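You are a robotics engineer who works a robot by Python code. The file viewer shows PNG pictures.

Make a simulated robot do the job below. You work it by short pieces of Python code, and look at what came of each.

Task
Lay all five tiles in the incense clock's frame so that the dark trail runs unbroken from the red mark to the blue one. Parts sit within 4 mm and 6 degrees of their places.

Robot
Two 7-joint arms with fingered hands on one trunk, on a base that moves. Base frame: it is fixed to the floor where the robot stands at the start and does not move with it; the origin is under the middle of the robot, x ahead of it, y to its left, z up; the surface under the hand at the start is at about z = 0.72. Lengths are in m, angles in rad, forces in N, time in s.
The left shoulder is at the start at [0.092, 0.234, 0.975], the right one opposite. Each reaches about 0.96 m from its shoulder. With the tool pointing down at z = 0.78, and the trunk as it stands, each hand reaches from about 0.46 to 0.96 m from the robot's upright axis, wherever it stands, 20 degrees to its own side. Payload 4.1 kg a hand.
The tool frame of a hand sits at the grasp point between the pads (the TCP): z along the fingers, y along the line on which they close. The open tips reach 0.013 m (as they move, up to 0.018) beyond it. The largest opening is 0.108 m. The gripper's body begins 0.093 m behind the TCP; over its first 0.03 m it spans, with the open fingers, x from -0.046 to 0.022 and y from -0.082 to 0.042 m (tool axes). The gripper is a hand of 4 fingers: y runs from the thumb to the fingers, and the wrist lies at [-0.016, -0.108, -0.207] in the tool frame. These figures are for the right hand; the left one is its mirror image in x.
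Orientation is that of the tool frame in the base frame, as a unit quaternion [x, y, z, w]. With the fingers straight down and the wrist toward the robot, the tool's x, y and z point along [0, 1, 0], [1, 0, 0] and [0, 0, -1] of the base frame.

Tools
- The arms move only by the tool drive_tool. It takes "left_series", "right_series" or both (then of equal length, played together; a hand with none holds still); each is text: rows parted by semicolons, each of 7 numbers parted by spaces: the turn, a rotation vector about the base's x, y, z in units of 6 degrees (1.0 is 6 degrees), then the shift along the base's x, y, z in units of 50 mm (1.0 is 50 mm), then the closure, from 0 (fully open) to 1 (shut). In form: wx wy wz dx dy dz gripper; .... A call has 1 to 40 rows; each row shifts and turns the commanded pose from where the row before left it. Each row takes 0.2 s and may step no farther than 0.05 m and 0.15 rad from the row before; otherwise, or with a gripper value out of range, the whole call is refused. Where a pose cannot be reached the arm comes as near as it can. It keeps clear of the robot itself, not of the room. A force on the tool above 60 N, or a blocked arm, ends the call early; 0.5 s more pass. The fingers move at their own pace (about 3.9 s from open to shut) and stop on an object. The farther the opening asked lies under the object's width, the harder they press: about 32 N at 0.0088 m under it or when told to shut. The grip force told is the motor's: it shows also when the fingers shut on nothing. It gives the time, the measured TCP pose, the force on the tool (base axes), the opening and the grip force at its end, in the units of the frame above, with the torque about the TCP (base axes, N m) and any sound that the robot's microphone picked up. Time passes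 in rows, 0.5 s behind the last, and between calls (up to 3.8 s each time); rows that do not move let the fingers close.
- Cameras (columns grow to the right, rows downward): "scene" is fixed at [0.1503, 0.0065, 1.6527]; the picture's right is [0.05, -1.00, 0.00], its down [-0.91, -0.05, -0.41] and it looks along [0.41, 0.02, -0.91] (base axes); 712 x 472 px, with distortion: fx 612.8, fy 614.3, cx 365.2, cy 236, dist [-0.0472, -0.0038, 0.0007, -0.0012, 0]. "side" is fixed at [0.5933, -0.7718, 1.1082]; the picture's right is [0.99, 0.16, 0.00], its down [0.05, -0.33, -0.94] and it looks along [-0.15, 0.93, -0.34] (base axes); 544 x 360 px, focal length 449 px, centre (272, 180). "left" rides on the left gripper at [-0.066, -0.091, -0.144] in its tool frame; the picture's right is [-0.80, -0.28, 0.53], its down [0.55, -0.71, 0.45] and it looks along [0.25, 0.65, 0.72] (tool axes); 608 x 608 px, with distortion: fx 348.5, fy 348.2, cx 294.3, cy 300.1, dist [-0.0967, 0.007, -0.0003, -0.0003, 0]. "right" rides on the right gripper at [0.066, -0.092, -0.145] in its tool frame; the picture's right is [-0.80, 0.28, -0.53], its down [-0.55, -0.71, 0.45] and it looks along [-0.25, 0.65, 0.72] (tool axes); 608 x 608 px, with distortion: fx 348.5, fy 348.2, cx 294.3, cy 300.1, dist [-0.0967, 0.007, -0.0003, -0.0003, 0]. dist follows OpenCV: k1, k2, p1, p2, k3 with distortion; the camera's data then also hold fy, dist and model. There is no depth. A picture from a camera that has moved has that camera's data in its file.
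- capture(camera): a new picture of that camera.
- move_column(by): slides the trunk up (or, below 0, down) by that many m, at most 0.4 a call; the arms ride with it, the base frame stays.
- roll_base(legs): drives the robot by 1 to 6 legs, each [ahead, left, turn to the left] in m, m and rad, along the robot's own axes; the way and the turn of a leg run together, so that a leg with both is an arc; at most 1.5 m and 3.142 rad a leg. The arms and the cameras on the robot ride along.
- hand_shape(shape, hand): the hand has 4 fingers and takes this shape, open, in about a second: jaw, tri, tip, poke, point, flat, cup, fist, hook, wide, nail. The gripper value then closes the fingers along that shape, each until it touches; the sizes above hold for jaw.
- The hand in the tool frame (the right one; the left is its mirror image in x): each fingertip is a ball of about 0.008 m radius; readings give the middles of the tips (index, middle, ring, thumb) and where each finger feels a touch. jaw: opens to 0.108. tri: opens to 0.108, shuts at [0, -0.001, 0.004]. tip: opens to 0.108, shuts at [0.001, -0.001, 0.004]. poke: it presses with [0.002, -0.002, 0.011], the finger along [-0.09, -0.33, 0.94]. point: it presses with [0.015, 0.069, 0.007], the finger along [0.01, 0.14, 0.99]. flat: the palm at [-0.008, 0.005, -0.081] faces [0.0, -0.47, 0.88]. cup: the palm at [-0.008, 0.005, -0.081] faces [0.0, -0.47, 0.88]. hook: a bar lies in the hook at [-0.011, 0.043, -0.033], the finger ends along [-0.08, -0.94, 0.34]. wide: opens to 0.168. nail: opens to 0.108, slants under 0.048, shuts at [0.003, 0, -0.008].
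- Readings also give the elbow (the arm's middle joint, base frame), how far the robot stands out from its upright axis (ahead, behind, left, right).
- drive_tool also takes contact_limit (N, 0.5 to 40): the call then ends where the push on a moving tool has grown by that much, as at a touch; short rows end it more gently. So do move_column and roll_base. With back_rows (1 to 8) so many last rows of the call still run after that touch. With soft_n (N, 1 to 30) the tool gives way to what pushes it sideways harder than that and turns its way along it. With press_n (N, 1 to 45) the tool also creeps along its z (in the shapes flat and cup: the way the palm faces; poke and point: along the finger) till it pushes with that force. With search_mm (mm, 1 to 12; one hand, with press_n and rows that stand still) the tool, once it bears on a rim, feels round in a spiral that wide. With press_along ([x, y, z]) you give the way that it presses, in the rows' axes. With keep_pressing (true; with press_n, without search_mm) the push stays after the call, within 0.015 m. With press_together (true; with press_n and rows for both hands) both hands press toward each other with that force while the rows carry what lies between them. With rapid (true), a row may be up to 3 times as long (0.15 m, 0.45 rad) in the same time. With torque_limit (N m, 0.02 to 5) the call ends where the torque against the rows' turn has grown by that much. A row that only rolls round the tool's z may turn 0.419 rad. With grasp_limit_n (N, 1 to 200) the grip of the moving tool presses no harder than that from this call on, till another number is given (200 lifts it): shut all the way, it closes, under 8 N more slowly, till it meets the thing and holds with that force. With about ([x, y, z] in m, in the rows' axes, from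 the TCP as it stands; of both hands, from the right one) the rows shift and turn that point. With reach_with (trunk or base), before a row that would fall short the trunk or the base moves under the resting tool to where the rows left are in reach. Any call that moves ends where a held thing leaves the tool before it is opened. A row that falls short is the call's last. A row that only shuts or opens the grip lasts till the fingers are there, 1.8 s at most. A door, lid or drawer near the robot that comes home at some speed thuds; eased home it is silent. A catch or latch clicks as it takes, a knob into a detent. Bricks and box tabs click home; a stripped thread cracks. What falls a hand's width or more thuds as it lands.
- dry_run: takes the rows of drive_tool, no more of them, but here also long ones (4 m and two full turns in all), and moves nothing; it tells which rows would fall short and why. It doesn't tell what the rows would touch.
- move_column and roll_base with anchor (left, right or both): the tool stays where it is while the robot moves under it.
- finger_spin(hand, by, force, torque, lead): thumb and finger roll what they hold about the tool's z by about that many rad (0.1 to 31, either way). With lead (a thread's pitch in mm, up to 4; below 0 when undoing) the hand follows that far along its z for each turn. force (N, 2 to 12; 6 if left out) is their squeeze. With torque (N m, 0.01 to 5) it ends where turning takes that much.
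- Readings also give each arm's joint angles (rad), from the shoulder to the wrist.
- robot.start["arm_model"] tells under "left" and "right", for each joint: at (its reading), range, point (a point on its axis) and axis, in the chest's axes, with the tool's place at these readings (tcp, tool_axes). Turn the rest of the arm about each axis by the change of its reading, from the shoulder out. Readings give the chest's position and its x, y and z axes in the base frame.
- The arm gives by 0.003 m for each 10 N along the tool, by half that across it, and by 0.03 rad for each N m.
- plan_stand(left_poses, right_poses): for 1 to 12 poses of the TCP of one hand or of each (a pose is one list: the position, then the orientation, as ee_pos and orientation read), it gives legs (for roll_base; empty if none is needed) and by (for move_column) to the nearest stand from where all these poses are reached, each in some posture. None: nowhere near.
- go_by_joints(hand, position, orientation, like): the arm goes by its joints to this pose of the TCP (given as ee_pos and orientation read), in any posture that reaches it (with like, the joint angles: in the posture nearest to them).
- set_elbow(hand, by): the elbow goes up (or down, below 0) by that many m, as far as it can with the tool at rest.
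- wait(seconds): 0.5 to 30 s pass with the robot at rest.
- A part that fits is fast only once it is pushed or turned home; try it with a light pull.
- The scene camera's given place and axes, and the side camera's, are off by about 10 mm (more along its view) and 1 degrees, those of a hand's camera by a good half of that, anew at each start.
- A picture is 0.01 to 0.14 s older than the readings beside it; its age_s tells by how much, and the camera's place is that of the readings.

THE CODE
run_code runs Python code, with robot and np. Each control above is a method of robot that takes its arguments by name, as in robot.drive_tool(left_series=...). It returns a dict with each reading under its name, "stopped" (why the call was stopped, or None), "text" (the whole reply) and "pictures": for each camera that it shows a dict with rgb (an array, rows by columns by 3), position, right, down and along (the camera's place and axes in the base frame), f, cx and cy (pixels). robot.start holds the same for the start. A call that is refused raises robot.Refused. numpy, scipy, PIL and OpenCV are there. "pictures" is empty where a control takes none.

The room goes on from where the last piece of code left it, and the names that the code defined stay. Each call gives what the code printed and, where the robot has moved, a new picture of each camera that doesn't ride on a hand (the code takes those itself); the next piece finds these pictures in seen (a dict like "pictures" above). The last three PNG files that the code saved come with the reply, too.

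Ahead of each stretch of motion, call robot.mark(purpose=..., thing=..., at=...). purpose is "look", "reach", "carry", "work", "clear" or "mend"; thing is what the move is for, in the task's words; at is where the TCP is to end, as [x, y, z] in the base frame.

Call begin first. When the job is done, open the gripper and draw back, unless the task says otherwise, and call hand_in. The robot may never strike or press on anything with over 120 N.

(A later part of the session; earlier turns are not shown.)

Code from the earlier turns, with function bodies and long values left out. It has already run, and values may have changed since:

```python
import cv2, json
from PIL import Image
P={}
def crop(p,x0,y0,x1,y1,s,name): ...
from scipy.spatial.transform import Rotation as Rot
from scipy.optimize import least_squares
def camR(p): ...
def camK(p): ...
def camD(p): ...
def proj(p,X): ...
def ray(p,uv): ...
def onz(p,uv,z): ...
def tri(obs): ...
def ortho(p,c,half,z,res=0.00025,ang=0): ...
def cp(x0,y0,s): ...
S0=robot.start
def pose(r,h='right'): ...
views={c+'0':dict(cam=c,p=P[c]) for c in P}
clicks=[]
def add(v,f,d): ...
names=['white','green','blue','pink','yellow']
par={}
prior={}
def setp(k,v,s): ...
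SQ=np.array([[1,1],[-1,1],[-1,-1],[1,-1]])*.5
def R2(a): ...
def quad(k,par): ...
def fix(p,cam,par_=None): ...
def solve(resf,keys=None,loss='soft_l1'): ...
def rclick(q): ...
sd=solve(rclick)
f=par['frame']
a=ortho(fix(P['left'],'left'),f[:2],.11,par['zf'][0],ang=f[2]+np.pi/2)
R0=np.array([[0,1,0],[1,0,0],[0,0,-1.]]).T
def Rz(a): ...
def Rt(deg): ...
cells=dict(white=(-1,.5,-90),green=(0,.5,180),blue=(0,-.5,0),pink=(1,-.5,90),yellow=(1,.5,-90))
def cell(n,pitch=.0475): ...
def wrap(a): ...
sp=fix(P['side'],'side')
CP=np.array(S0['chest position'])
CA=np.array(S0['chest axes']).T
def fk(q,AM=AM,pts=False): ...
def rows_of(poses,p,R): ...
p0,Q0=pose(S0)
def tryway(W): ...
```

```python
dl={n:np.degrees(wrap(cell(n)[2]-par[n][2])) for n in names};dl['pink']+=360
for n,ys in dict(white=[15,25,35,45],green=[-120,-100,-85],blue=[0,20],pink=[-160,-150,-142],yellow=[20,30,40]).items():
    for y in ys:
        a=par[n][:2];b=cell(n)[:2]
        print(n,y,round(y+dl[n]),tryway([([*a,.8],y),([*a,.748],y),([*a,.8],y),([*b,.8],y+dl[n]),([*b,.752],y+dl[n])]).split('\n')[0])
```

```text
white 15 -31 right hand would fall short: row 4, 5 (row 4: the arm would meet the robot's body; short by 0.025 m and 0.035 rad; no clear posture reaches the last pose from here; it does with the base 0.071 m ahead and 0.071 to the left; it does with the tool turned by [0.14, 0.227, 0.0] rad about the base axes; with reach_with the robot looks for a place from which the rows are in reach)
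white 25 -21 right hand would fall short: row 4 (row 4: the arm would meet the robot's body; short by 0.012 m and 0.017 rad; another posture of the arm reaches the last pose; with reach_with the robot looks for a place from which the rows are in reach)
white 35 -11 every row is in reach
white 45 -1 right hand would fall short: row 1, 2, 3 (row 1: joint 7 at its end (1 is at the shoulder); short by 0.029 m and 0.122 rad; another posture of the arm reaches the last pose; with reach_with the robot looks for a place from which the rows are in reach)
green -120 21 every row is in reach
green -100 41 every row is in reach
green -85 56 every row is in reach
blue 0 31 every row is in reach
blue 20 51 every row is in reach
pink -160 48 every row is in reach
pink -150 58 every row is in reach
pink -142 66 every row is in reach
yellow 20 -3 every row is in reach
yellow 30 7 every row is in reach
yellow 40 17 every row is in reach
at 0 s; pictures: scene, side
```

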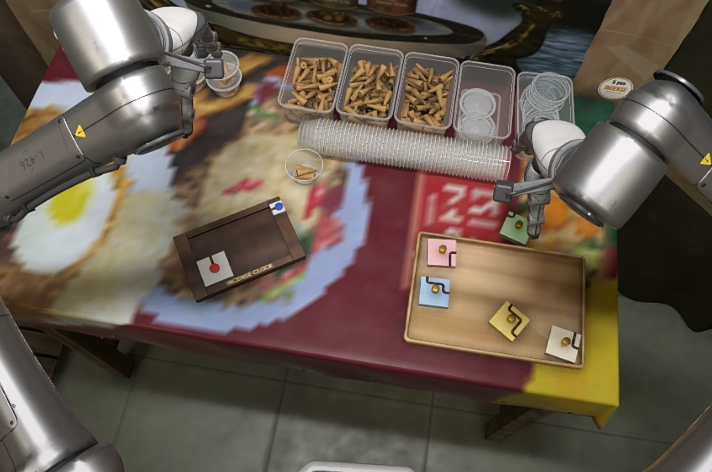

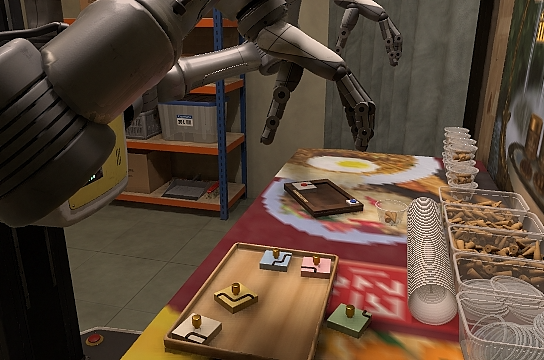

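```python
last=S0;log=[]
def show(r):
    global last; last=r; log.append({k:v for k,v in r.items() if k!='pictures'})
    p,R=pose(r)
    print('t',r['t'],'stopped',r['stopped'],'pos',p,'rot',np.degrees(Rot.from_matrix(R@R0.T).as_euler('xyz')).round(2),'F',r['right_ft_force'],'T',r['right_ft_torque'],'gap',r['right_finger_gap'],'grip',r['right_grip_force'])
    print('  tips',r['right_fingertips'],'q',r['right_joint angles'],'chest',r['chest position'],'base',r['robot x, y, heading'])
    for k in r:
        if k not in S0: print('  ',k,r[k])
def smooth(s): return s*s*(3-2*s)
def bez(C,n=400):
    C=np.array(C,float);t=np.linspace(0,1,n)[:,None,None];Q=C[None]
    while Q.shape[1]>1: Q=Q[:,:-1]*(1-t)+Q[:,1:]*t
    return Q[:,0]
cmd=dict(p=p0.copy(),R=Q0.copy(),yaw=0.,g=0.)
def plan(pts,yaw,g,n=None,ys=(0,1),vmax=.042,gs=None):
    pts=np.array(pts);s=np.r_[0,np.cumsum(np.linalg.norm(np.diff(pts,axis=0),axis=1))]+np.arange(len(pts))*1e-12
    n=n or 2
    while True:
        L=[]
        for k in range(1,n+1):
            u=k/n;a=smooth(u)
            q=np.array([np.interp(a*s[-1],s,pts[:,i]) for i in range(3)])
            v=np.clip((u-ys[0])/(ys[1]-ys[0]),0,1);e=.2
            b=(v*v/(2*e) if v<e else 1-e-(1-v)**2/(2*e) if v>1-e else v-e/2)/(1-e)
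            L.append((q,Rt(cmd['yaw']+(yaw-cmd['yaw'])*b),g if gs is None or u>gs else cmd['g']))
        A=np.array([[float(x) for x in r.split()] for r in rows_of(L,cmd['p'],cmd['R']).split(';')])
        if np.linalg.norm(A[:,3:6],axis=1).max()*.05<=vmax and np.linalg.norm(A[:,:3],axis=1).max()*np.radians(6)<=.145: return L
        n+=1
def go(pts,yaw,g,n=None,ys=(0,1),vmax=.042,gs=None,dry=True,**kw):
    L=plan(pts,yaw,g,n,ys,vmax,gs);rows=rows_of(L,cmd['p'],cmd['R'])
    if dry:
        t=robot.dry_run(right_series=rows)['text']
        if not t.startswith('every row'): raise RuntimeError(t)
    r=robot.drive_tool(right_series=rows,**kw)
    cmd.update(p=L[-1][0],R=L[-1][1],yaw=yaw,g=g)
    print(len(L),'rows; aim',cmd['p'],yaw);show(r)
    if r['stopped']: cmd['p']=pose(r)[0]
    return r
def snap(name,cams=('right',)):
    for c in cams:
        r=robot.capture(camera=c);views[c+'_'+name]=dict(cam=c,p=r['pictures'][c],r={k:v for k,v in (r if 'right_ee_pos' in r else last).items() if k!='pictures'})
def overlay(v,keys,s=2,box=None,extra=[]):
    V=views[v];p=fix(V['p'],V['cam']);h,w=p['rgb'].shape[:2];x0,y0,x1,y1=box or(0,0,w,h)
    im=cv2.resize(p['rgb'][y0:y1,x0:x1],None,fx=s,fy=s,interpolation=cv2.INTER_CUBIC)
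    for X in [quad(k,par) for k in keys]+list(extra):
        for u in proj(p,X):
            u=(u-[x0,y0]+.5)*s-.5
            if np.abs(u).max()<5000: cv2.drawMarker(im,tuple(int(round(a)) for a in u),(0,255,0),cv2.MARKER_CROSS,8,1)
    return im
tgt=np.r_[par['white'][:2],.79]
robot.mark(purpose='reach',thing='white tile',at=[*map(float,par['white'][:2]),.748])
show(robot.hand_shape(shape='tri',hand='right'))
r=go(bez([cmd['p'],tgt+[0,0,.07],tgt]),36,.70,n=14)
print(r['pictures'].keys());print(r['text'])
snap('w1',('right','side','scene'))
Image.fromarray(overlay('right_w1',names)).save('a.png')
```

```text
t 0.9 stopped None pos [ 0.5533 -0.1891  0.9701] rot [0.   0.   0.08] F [-0.7, 0.8, -0.1] T [0.01, 0.01, -0.02] gap 0.1054 grip 0.0
  tips [[0.01, 0.0603, 0.0042], [-0.0099, 0.0611, 0.004], [-0.0274, -0.0082, -0.0579], [-0.0069, -0.0615, 0.0019]] q [1.422, 1.133, -0.644, 1.929, -1.822, 1.792, -2.143] chest [0.0041, 0.0006, 0.9561] base [-0.0019, 0.0017, -0.002]
14 rows; aim [ 0.4163 -0.2984  0.79  ] 36
t 4.2 stopped None pos [ 0.4176 -0.3     0.7903] rot [ 0.1   0.05 35.74] F [-0.5, 0.7, 0.7] T [-0.01, -0.02, 0.03] gap 0.0317 grip 0.0
  tips [[0.0093, 0.0246, 0.004], [-0.0092, 0.0239, 0.0042], [-0.0272, -0.0075, -0.059], [-0.0022, -0.0235, 0.0033]] q [0.115, 1.499, 0.089, 2.271, -1.574, 1.124, -3.014] chest [0.002, -0.0007, 0.9559] base [-0.0019, 0.0016, -0.002]
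   right joints allow a turn about the tool's z of [6.109, 0.0]
dict_keys([])
t: 4.2
left_ee_pos: [0.6249, 0.2288, 1.0419]
left_orientation: [0.708, 0.707, 0.0, -0.001]
left_ft_force: [-0.1, -0.7, 0.1]
left_ft_torque: [0.01, -0.01, 0.02]
left_finger_gap: 0.1074
left_grip_force: 0.1
left_shape: jaw
left_fingertips: [[-0.0093, 0.0606, 0.0037], [0.0101, 0.0616, 0.004], [0.0281, 0.0621, -0.0004], [0.0071, -0.0609, 0.0018]]
left_joint angles: [1.456, 1.094, -0.646, 1.979, 1.335, -1.841, 1.084]
left_elbow: [0.3759, 0.4839, 1.0454]
right_ee_pos: [0.4176, -0.3, 0.7903]
right_orientation: [0.456, 0.89, 0.0, -0.001]
right_ft_force: [-0.5, 0.7, 0.7]
right_ft_torque: [-0.01, -0.02, 0.03]
right_finger_gap: 0.0317
right_grip_force: 0.0
right_shape: tri
right_fingertips: [[0.0093, 0.0246, 0.004], [-0.0092, 0.0239, 0.0042], [-0.0272, -0.0075, -0.059], [-0.0022, -0.0235, 0.0033]]
right_joint angles: [0.115, 1.499, 0.089, 2.271, -1.574, 1.124, -3.014]
right_elbow: [0.1201, -0.6191, 0.9351]
right joints allow a turn about the tool's z of: [6.109, 0.0]
trunk travel left (down, up): [-0.463, 0.477]
robot x, y, heading: [-0.0019, 0.0016, -0.002]
stands out: [0.707, 0.289, 0.563, 0.695]
chest position: [0.002, -0.0007, 0.9559]
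chest axes: [[1.0, -0.0004, -0.0034], [0.0004, 1.0, 0.0007], [0.0034, -0.0007, 1.0]]
at 4 s; pictures: scene, side, a.png
```

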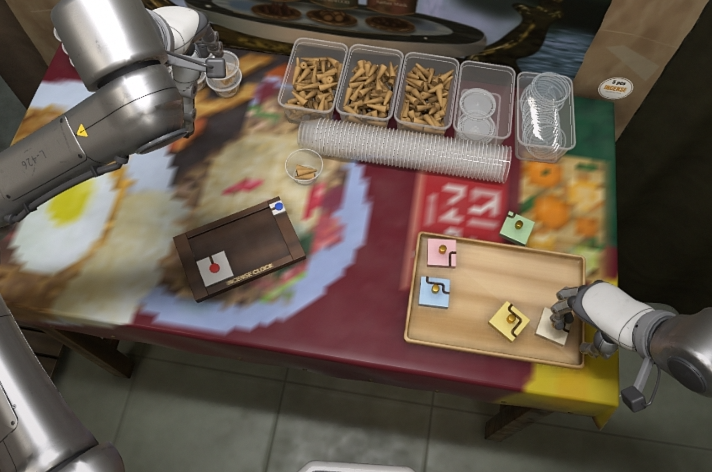

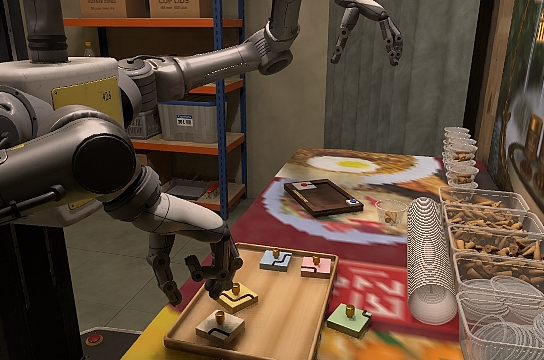

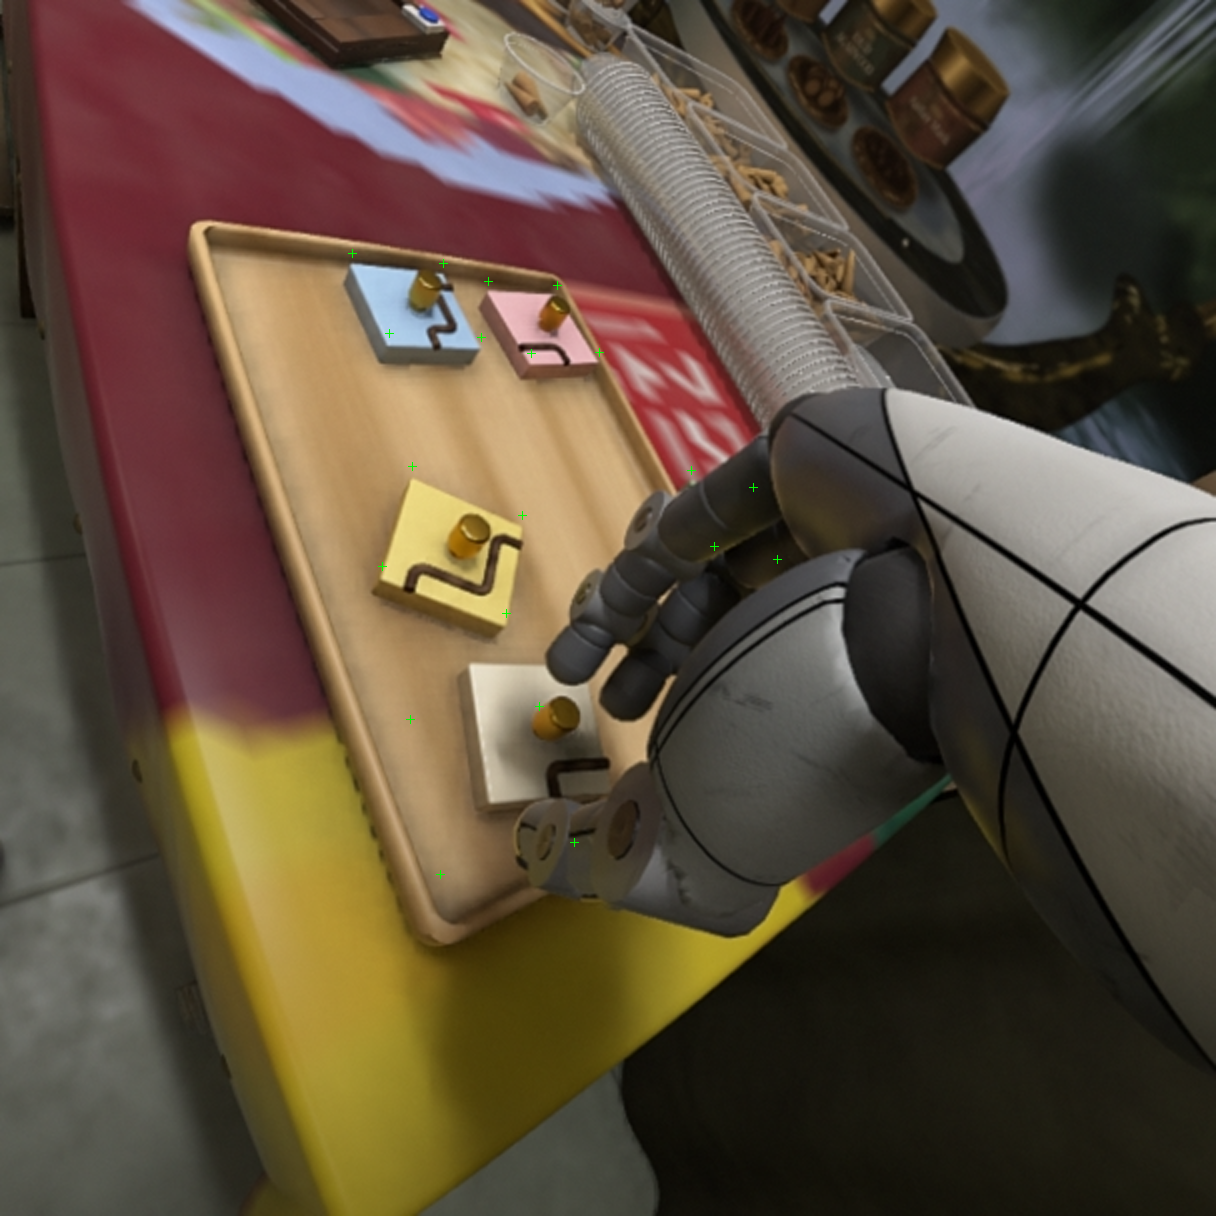

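```python
crop(views['right_w1']['p'],160,110,340,420,4,'a.png')
crop(views['side_w1']['p'],150,200,400,360,5,'b.png')
crop(views['scene_w1']['p'],395,195,600,375,6,'c.png')
for v in('scene_w1','right_w1'): print({k:x for k,x in views[v]['p'].items() if k!='rgb'})
for v,r in(('right0',S0),('right_w1',views['right_w1']['r'])):
    p,R=pose(r);print(r['t'],(views[v]['p']['position']-p)@R,camR(views[v]['p'])@R)
```

```text
{'position': array([0.1503, 0.0065, 1.6527]), 'right': array([ 0.0518, -0.9987,  0.    ]), 'down': array([-0.9116, -0.0473, -0.4083]), 'along': array([ 0.4078,  0.0212, -0.9128]), 'f': 612.8, 'cx': 365.2, 'cy': 236.0, 'fy': 614.3, 'dist': array([-0.0472, -0.0038,  0.0007, -0.0012,  0.    ]), 'model': 'radial', 'age_s': 0.058}
{'position': array([ 0.3042, -0.3018,  0.9346]), 'right': array([ 0.6947, -0.4829,  0.533 ]), 'down': array([-0.2516, -0.8575, -0.449 ]), 'along': array([ 0.6739,  0.1778, -0.7171]), 'f': 348.5, 'cx': 294.3, 'cy': 300.1, 'fy': 348.2, 'dist': array([-0.0967,  0.007 , -0.0003, -0.0003,  0.    ]), 'model': 'radial', 'age_s': 0.022}
0.0 [ 0.0652 -0.0895 -0.1459] [[-0.7981  0.2818 -0.5326]
 [-0.5482 -0.7064  0.4478]
 [-0.25    0.6494  0.7182]]
4.2 [ 0.065  -0.0932 -0.1441] [[-0.7968  0.2813 -0.5347]
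 [-0.5498 -0.7046  0.4486]
 [-0.2506  0.6515  0.7161]]
at 4 s; pictures: a.png, b.png, c.png
```

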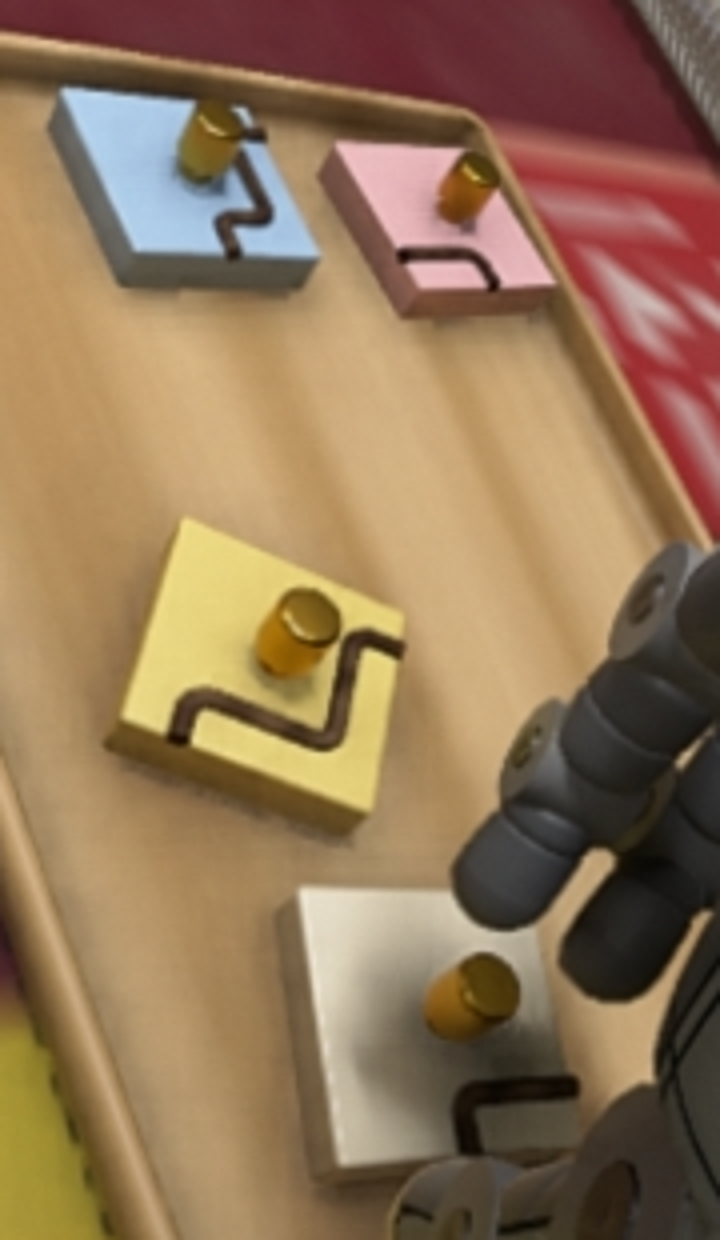

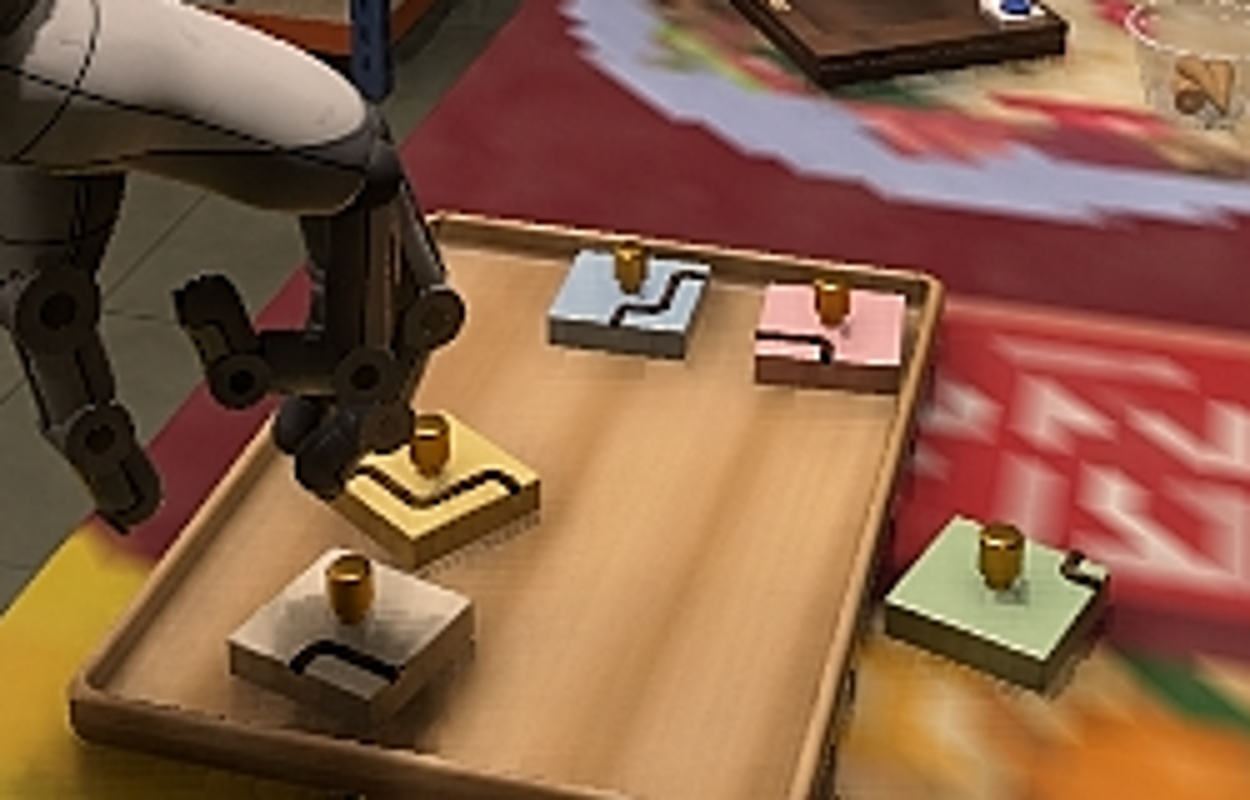

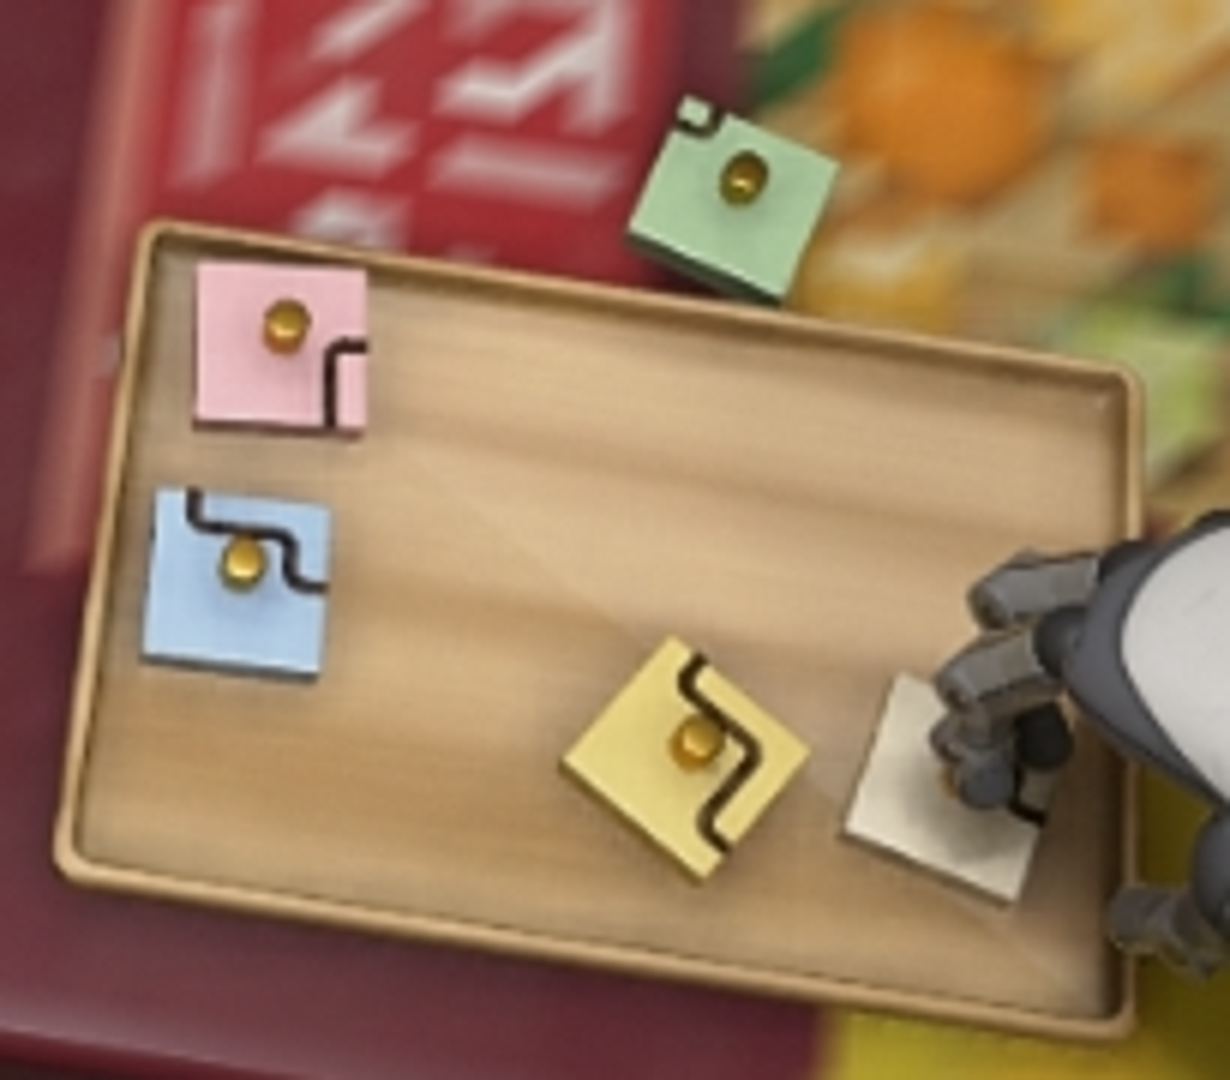

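```python
MP=np.array([.066,-.092,-.145]);MR=camR(dict(right=[-.7975,.2815,-.5336],down=[-.549,-.7055,.4482],along=[-.2503,.6505,.7172]))
views['right0']['r']=S0
def reg(v):
    V=views[v]
    if V['cam']!='right': return
    p,R=pose(V['r']);Rc=camR(V['p']).T@MR;pc=V['p']['position']-Rc@MP
    V['tp']=.65*p+.35*pc;V['tR']=Rot.from_matrix(np.array([R,Rc])).mean().as_matrix()
    print(v,'tcp read',p,'by camera',pc)
    setp('v_'+v,np.zeros(6),[.001]*3+[.003]*3)
def toolpose(v,q=None):
    q=q or par;V=views[v];d=q['v_'+v]
    return V['tp']+d[:3],cv2.Rodrigues(d[3:])[0]@V['tR']
def camof(v,q=None):
    q=q or par;V=views[v];p=V['p']
    if V['cam']=='right':
        t,R=toolpose(v,q);p=dict(p);p['position']=t+R@MP;p['right'],p['down'],p['along']=MR@R.T
    return fix(p,V['cam'],q)
reg('right0');reg('right_w1')
setp('white0',par['white'],[1,1,10])
clicks=[(v,'white0' if k=='white' else k,i,uv) for v,k,i,uv in clicks]
def quad(k,q,v=None):
    if k in('outer','inner','start'):
        f=q['frame']
        L=SQ*q[k] if k!='start' else SQ*q[k][2]+q[k][:2]
        return np.c_[L@R2(f[2]).T+f[:2],np.full(4,q['zf'][0]+(q['dzs'][0] if k=='start' else 0))]
    if k=='tips':
        t,R=toolpose(v,q);return t+np.array(views[v]['r']['right_fingertips'])@R.T
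    if k.startswith('held'):
        t,R=toolpose(v,q);h=q[k]
        L=np.c_[SQ*q['ts'],np.zeros(4)]@Rot.from_euler('zxy',h[3:]).as_matrix().T@R0+h[:3]
        return t+L@R.T
    t=q[k]; z=q['zlaid' if k.startswith('laid') else 'zgreen' if k.startswith('green') else 'ztray'][0]
    return np.c_[(SQ*q['ts'])@R2(t[2]).T+t[:2],np.full(4,z)]
add('right_w1',cp(160,110,4),dict(blue=[(319,257),(243,101),(61,88),(134,251)],pink=[(420,289),(557,285),(482,148),(336,141)],yellow=[(371,812),(406,613),(184,516),(120,718)],white=[None,None,(299,887),(338,1168)]))
add('side_w1',cp(150,200,5),dict(white=[(372,701),(474,601),(338,549),(229,641)]))
add('scene_w1',cp(395,195,6),dict(white=[None,(901,672),(842,827),(1016,899)],green=[None,None,None,(838,162)]))
add('right_w1',cp(0,0,2),dict(outer=[(447,30),None,None,(338,41)]))
tipobs=[('right_w1',0,np.array(cp(160,110,4)(503,878))),('right_w1',1,np.array(cp(160,110,4)(611,950)))]
def rclick(q,cl=None):
    cl=cl or clicks
    C={v:camof(v,q) for v in set(c[0] for c in cl)|{'right_w1'}};U={}
    for v,k,i,uv in cl:
        if (v,k) not in U: U[v,k]=proj(C[v],quad(k,q,v))
    return np.concatenate([(U[v,k][i]-uv)/.4 for v,k,i,uv in cl]+[(proj(C[v],quad('tips',q,v)[i])[0]-uv)/1.5 for v,i,uv in tipobs])
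print(rclick(par)[-4:]*1.5)
par['white']=np.array([.443,-.286,-1.95])
sd=solve(rclick)
for k in par: print(k,par[k],sd[k])
print(np.std(rclick(par))*.4,rclick(par)[-4:]*1.5)
def overlay(v,keys,s=2,box=None,extra=[]):
    p=camof(v);h,w=p['rgb'].shape[:2];x0,y0,x1,y1=box or(0,0,w,h)
    im=cv2.resize(p['rgb'][y0:y1,x0:x1],None,fx=s,fy=s,interpolation=cv2.INTER_CUBIC)
    for X in [quad(k,par,v) for k in keys]+list(extra):
        for u in proj(p,X):
            u=(u-[x0,y0]+.5)*s-.5
            if np.abs(u).max()<5000: cv2.drawMarker(im,tuple(int(round(a)) for a in u),(0,255,0),cv2.MARKER_CROSS,8,1)
    return im
Image.fromarray(overlay('right_w1',names+['tips','outer'],3,(100,0,400,450))).save('a.png')
T=quad('tips',par,'right_w1')
Image.fromarray(overlay('side_w1',names,5,(150,200,400,360),[T])).save('b.png')
Image.fromarray(overlay('scene_w1',names,8,(500,270,630,370),[T])).save('c.png')
```

```text
right0 tcp read [ 0.5533 -0.189   0.9699] by camera [ 0.5556 -0.1897  0.9706]
right_w1 tcp read [ 0.4176 -0.3     0.7903] by camera [ 0.4174 -0.3014  0.7896]
[ 9.0634 -5.4759  7.9146 -4.8108]
cam_scene [ 0.0025 -0.0055  0.0014  0.0128  0.0107 -0.0121] [0.0041 0.004  0.0046 0.0041 0.004  0.0032]
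cam_side [ 0.0011 -0.003  -0.      0.0063  0.003  -0.0044] [0.0028 0.0025 0.0031 0.002  0.0036 0.0035]
cam_left [-0.0024 -0.0023 -0.0026  0.0012 -0.005   0.0008] [0.0026 0.0022 0.0032 0.005  0.0047 0.0041]
cam_right [ 0.0031  0.0003  0.0078  0.001  -0.0008  0.0006] [0.0009 0.0009 0.0028 0.003  0.0036 0.0033]
white [ 0.4472 -0.2884 -1.9444] [0.0018 0.001  0.0069]
green [ 0.6165 -0.2385 -0.4   ] [0.0019 0.0011 0.0073]
blue [ 0.4924 -0.0998 -1.6307] [0.002  0.0012 0.0052]
pink [ 0.5614 -0.1109 -3.1445] [0.002  0.0012 0.006 ]
yellow [ 0.4511 -0.2178 -2.2597] [0.0019 0.001  0.0052]
ts [0.0462] [0.0002]
ztray [0.7345] [0.0023]
zgreen [0.7308] [0.0024]
frame [ 0.5494  0.2214 -1.0808] [0.0027 0.0024 0.0038]
zf [0.7351] [0.0024]
dzs [0.0059] [0.0007]
outer [0.1863 0.1193] [0.0011 0.0007]
inner [0.1429 0.0961] [0.001  0.0007]
start [-0.0478 -0.0236  0.0467] [0.0004 0.0003 0.0003]
v_right0 [-0.0001 -0.0003 -0.0005  0.0002 -0.0002  0.0006] [0.0009 0.0009 0.0009 0.0028 0.0027 0.0022]
v_right_w1 [-0.0003  0.0002  0.0001  0.0001  0.0006 -0.0002] [0.0009 0.0009 0.0009 0.0027 0.0026 0.0022]
white0 [ 0.4194 -0.3008 -1.8551] [0.0018 0.0011 0.0085]
0.42241904781615686 [ 0.8306 -0.4284  0.0227  0.1836]
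at 4 s; pictures: a.png, b.png, c.png
```

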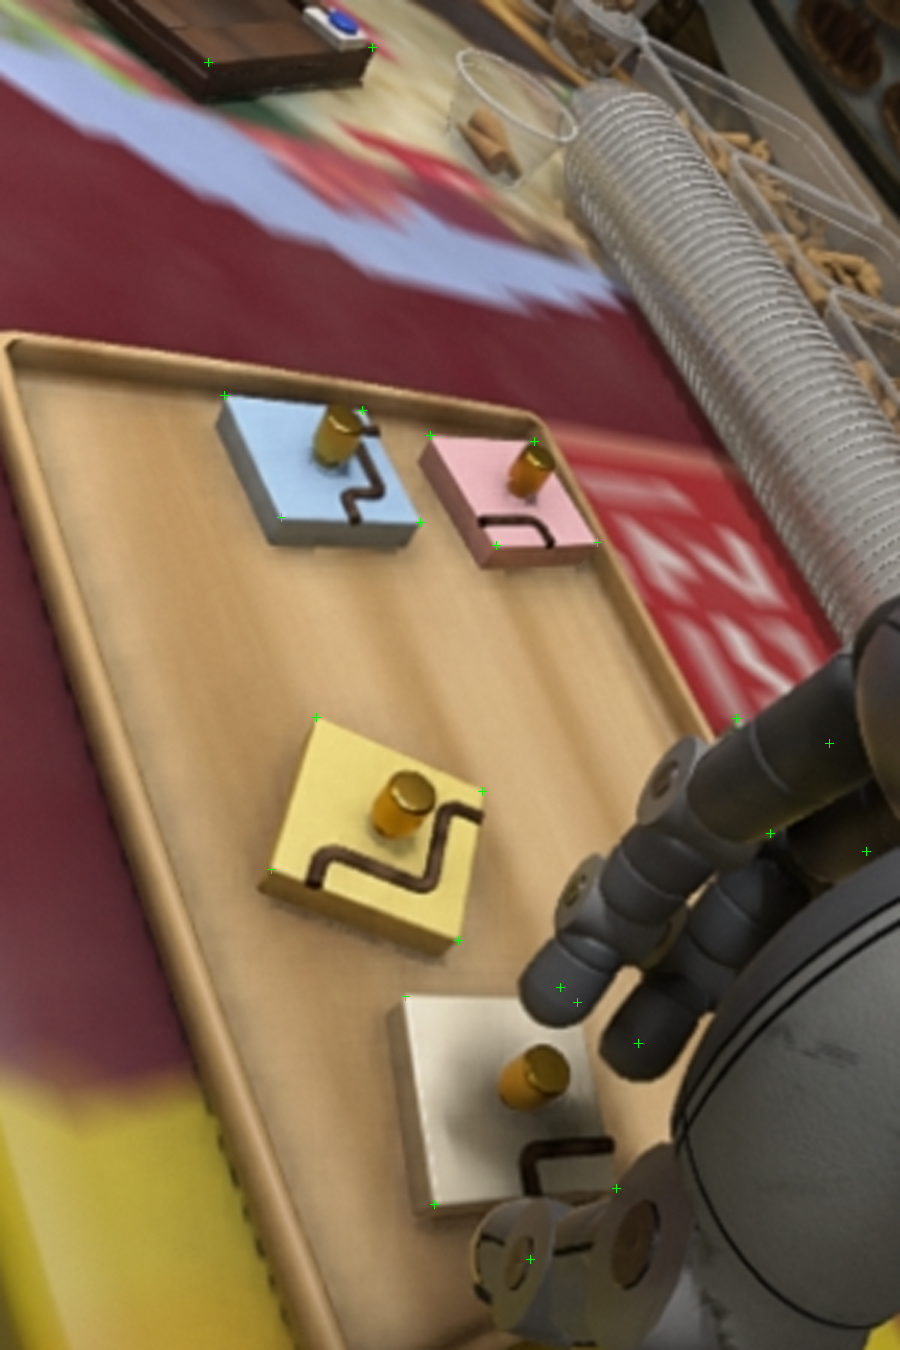

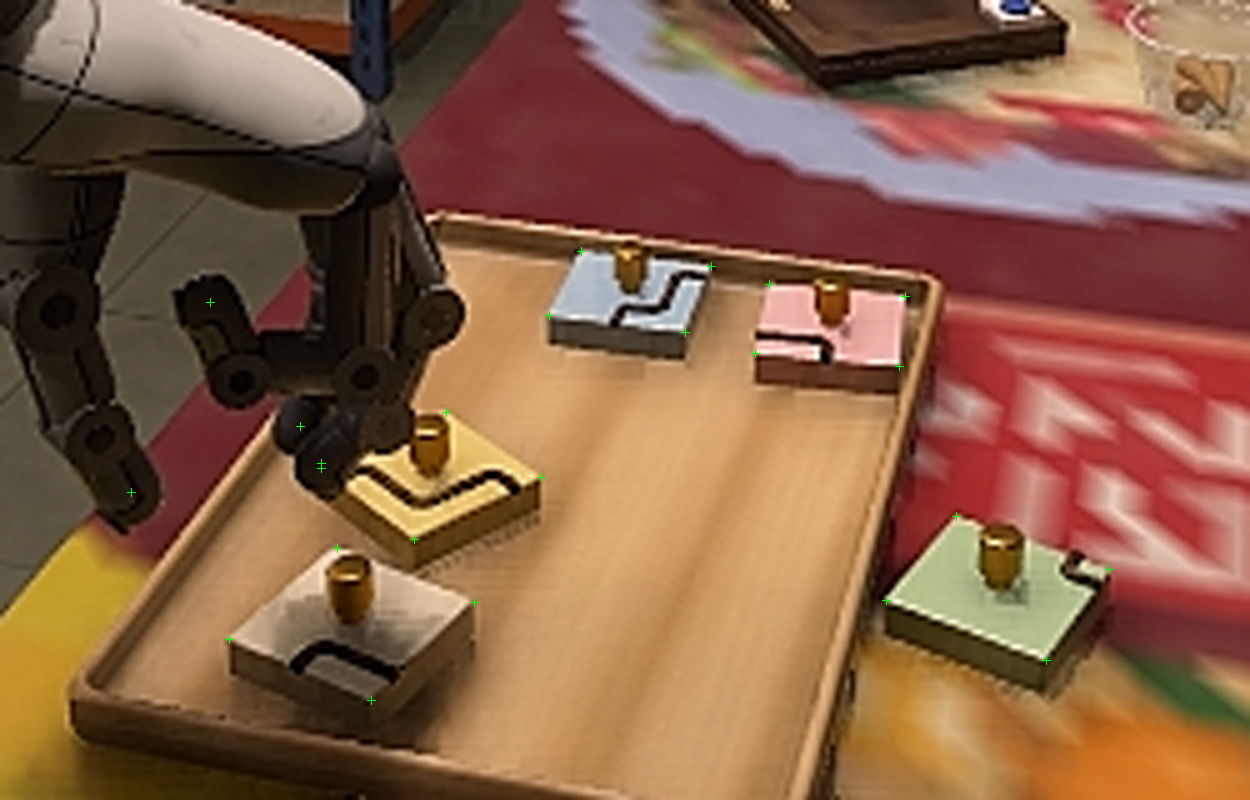

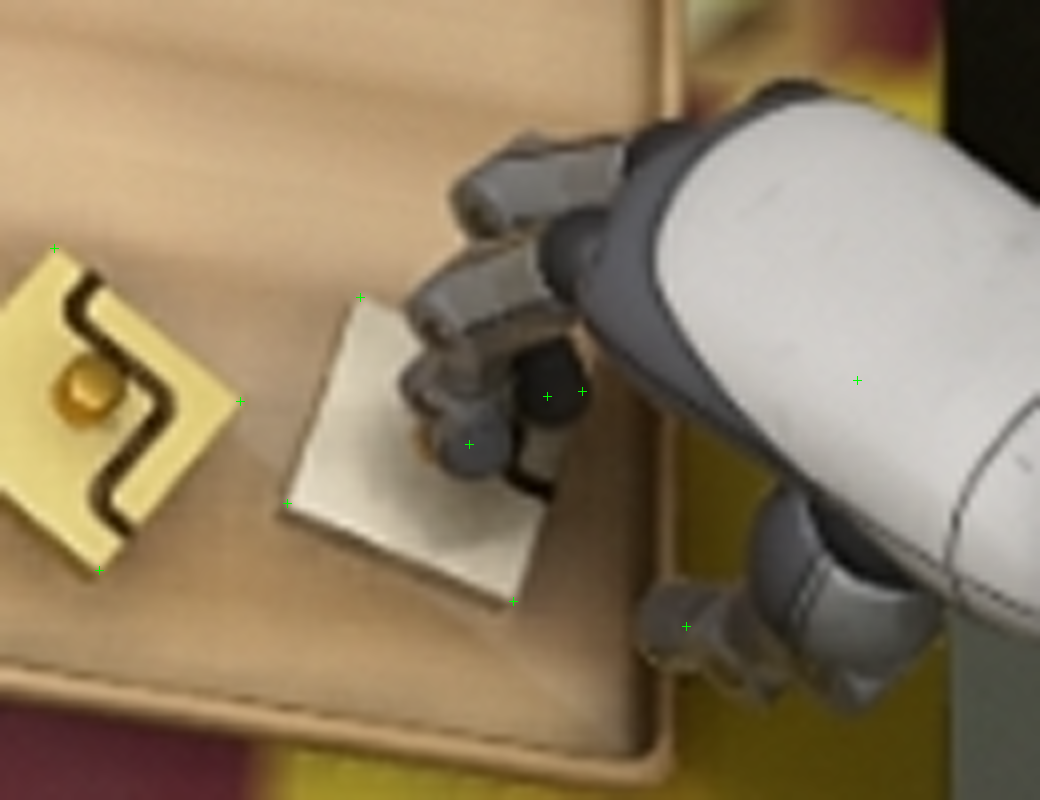

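```python
for v,f,L in(('side_w1',cp(150,200,5),[(0,301,425),(1,322,467),(3,131,490)]),('scene_w1',cp(500,270,8),[(0,473,442),(1,549,389),(3,680,624)])):
    for i,x,y in L: tipobs.append((v,i,np.array(f(x,y))))
def rv(v): return 'right_'+v.split('_',1)[1] if '_' in v else 'right0'
def rclick(q,cl=None):
    cl=cl or clicks
    C={v:camof(v,q) for v in set(c[0] for c in cl+tipobs)};U={}
    for v,k,i,uv in cl:
        if (v,k) not in U: U[v,k]=proj(C[v],quad(k,q,rv(v)))
    return np.concatenate([(U[v,k][i]-uv)/.4 for v,k,i,uv in cl]+[(proj(C[v],quad('tips',q,rv(v))[i])[0]-uv)/1. for v,i,uv in tipobs])
sd=solve(rclick)
for k in['white','ztray','cam_right','frame','zf']: print(k,par[k],sd[k])
def grasp_at(n,yaw,h=.015): return np.r_[par[n][:2],quad(n,par)[0,2]+h]-Rt(yaw)@[0,.0015,0]
g=grasp_at('white',33,.0155)
robot.mark(purpose='reach',thing='white tile',at=g.tolist())
r=go(bez([cmd['p'],g+[0,0,.04],g+[0,0,.03],g]),33,.72,n=7)
snap('w2',('right','side','scene'));reg('right_w2')
Image.fromarray(overlay('right_w2',names+['tips'],3,(60,60,460,500))).save('a.png')
Image.fromarray(overlay('side_w2',names,8,(160,250,290,360),[quad('tips',par,'right_w2')])).save('b.png')
```

```text
white [ 0.447  -0.2884 -1.9441] [0.001  0.0009 0.0069]
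ztray [0.7347] [0.0012]
cam_right [ 0.0032  0.0003  0.0074  0.0011 -0.001   0.0004] [0.0008 0.0007 0.0013 0.003  0.0036 0.0032]
frame [ 0.5491  0.2216 -1.0807] [0.0019 0.0023 0.0038]
zf [0.7352] [0.0014]
7 rows; aim [ 0.4458 -0.2892  0.7502] 33
t 6.6 stopped None pos [ 0.4455 -0.2892  0.751 ] rot [ 0.1   0.05 33.13] F [-0.3, 0.2, -0.2] T [0.02, 0.01, 0.01] gap 0.0304 grip 0.0
  tips [[0.0091, 0.0231, 0.003], [-0.0101, 0.0235, 0.0042], [-0.0272, -0.0075, -0.059], [-0.0019, -0.0236, 0.0026]] q [0.262, 1.419, -0.127, 2.239, -1.731, 1.119, -2.93] chest [0.002, -0.0006, 0.9558] base [-0.0019, 0.0017, -0.002]
   right joints allow a turn about the tool's z of [5.934, 0.0]
right_w2 tcp read [ 0.4455 -0.2892  0.751 ] by camera [ 0.4454 -0.289   0.7497]
at 7 s; pictures: scene, side, a.png, b.png
```

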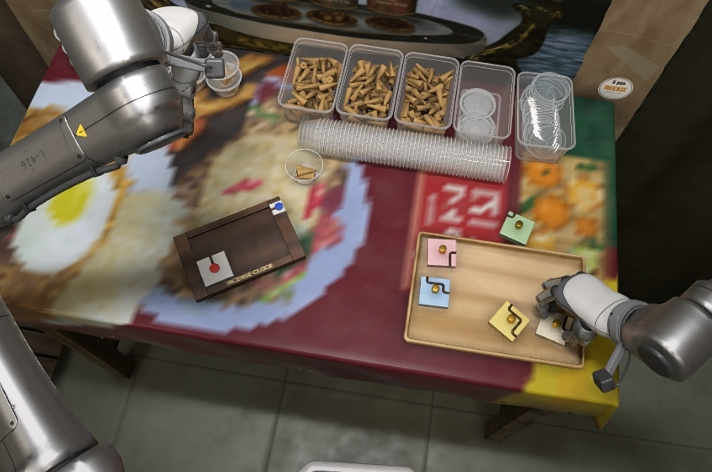

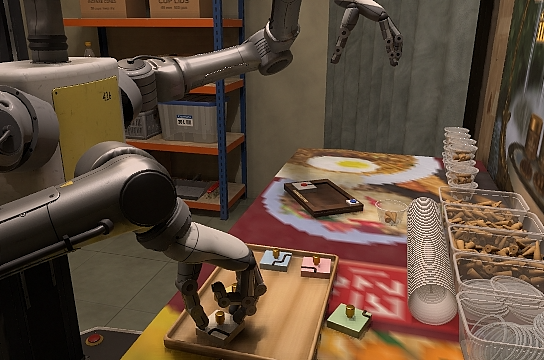

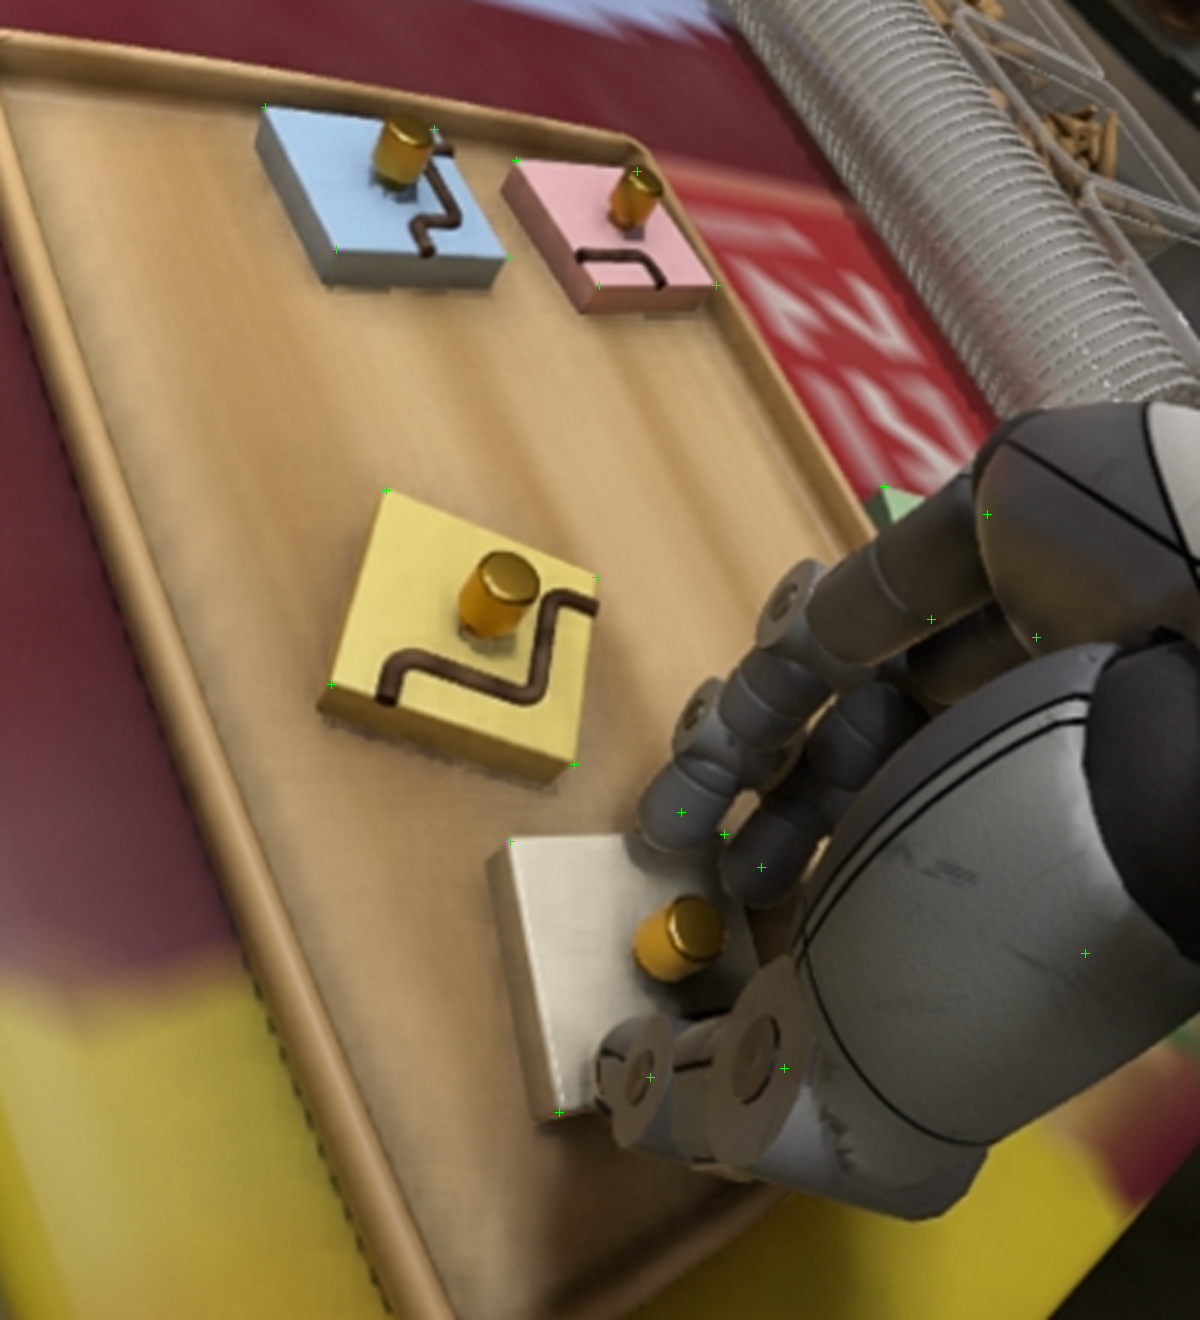

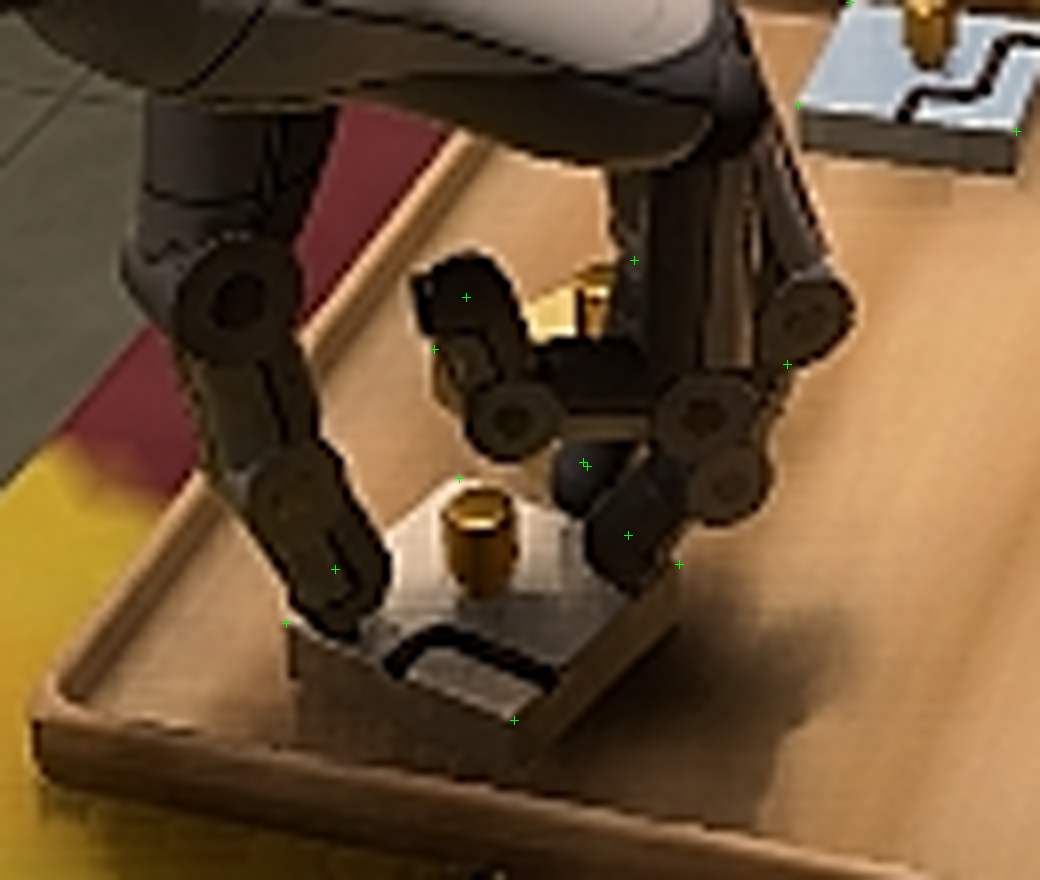

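```python
def grip(g,n=1,**kw):
    r=robot.drive_tool(right_series='; '.join(['0 0 0 0 0 0 %.3f'%g]*n),**kw);cmd['g']=g;show(r);return r
r=grip(1,1,grasp_limit_n=8)
snap('w3',('right','side'));reg('right_w3')
Image.fromarray(overlay('right_w3',['white','tips'],5,(190,270,390,470))).save('a.png')
Image.fromarray(overlay('side_w3',names,8,(160,250,290,360),[quad('tips',par,'right_w3')])).save('b.png')
```

```text
t 8.7 stopped None pos [ 0.4455 -0.2893  0.7509] rot [ 0.1   0.05 33.13] F [0.4, -0.5, 0.2] T [-0.01, 0.0, 0.04] gap 0.0037 grip 6.0
  tips [[0.0102, 0.0101, 0.0038], [-0.0099, 0.0091, 0.0044], [-0.0263, -0.0078, -0.066], [0.0009, -0.0111, 0.0025]] q [0.262, 1.419, -0.127, 2.239, -1.731, 1.119, -2.93] chest [0.002, -0.0006, 0.9558] base [-0.0019, 0.0017, -0.002]
   left_mean force [0.05, 0.01, -0.01]
   right_mean force [0.27, 0.13, 0.41]
   right_touch [[0.0054, 0.0048, 0.0037], [-0.0036, 0.0051, 0.0044], None, [0.0006, -0.0055, 0.0034]]
   right joints allow a turn about the tool's z of [5.934, 0.0]
right_w3 tcp read [ 0.4455 -0.2893  0.7509] by camera [ 0.4454 -0.289   0.7497]
at 9 s; pictures: scene, side, a.png, b.png
```

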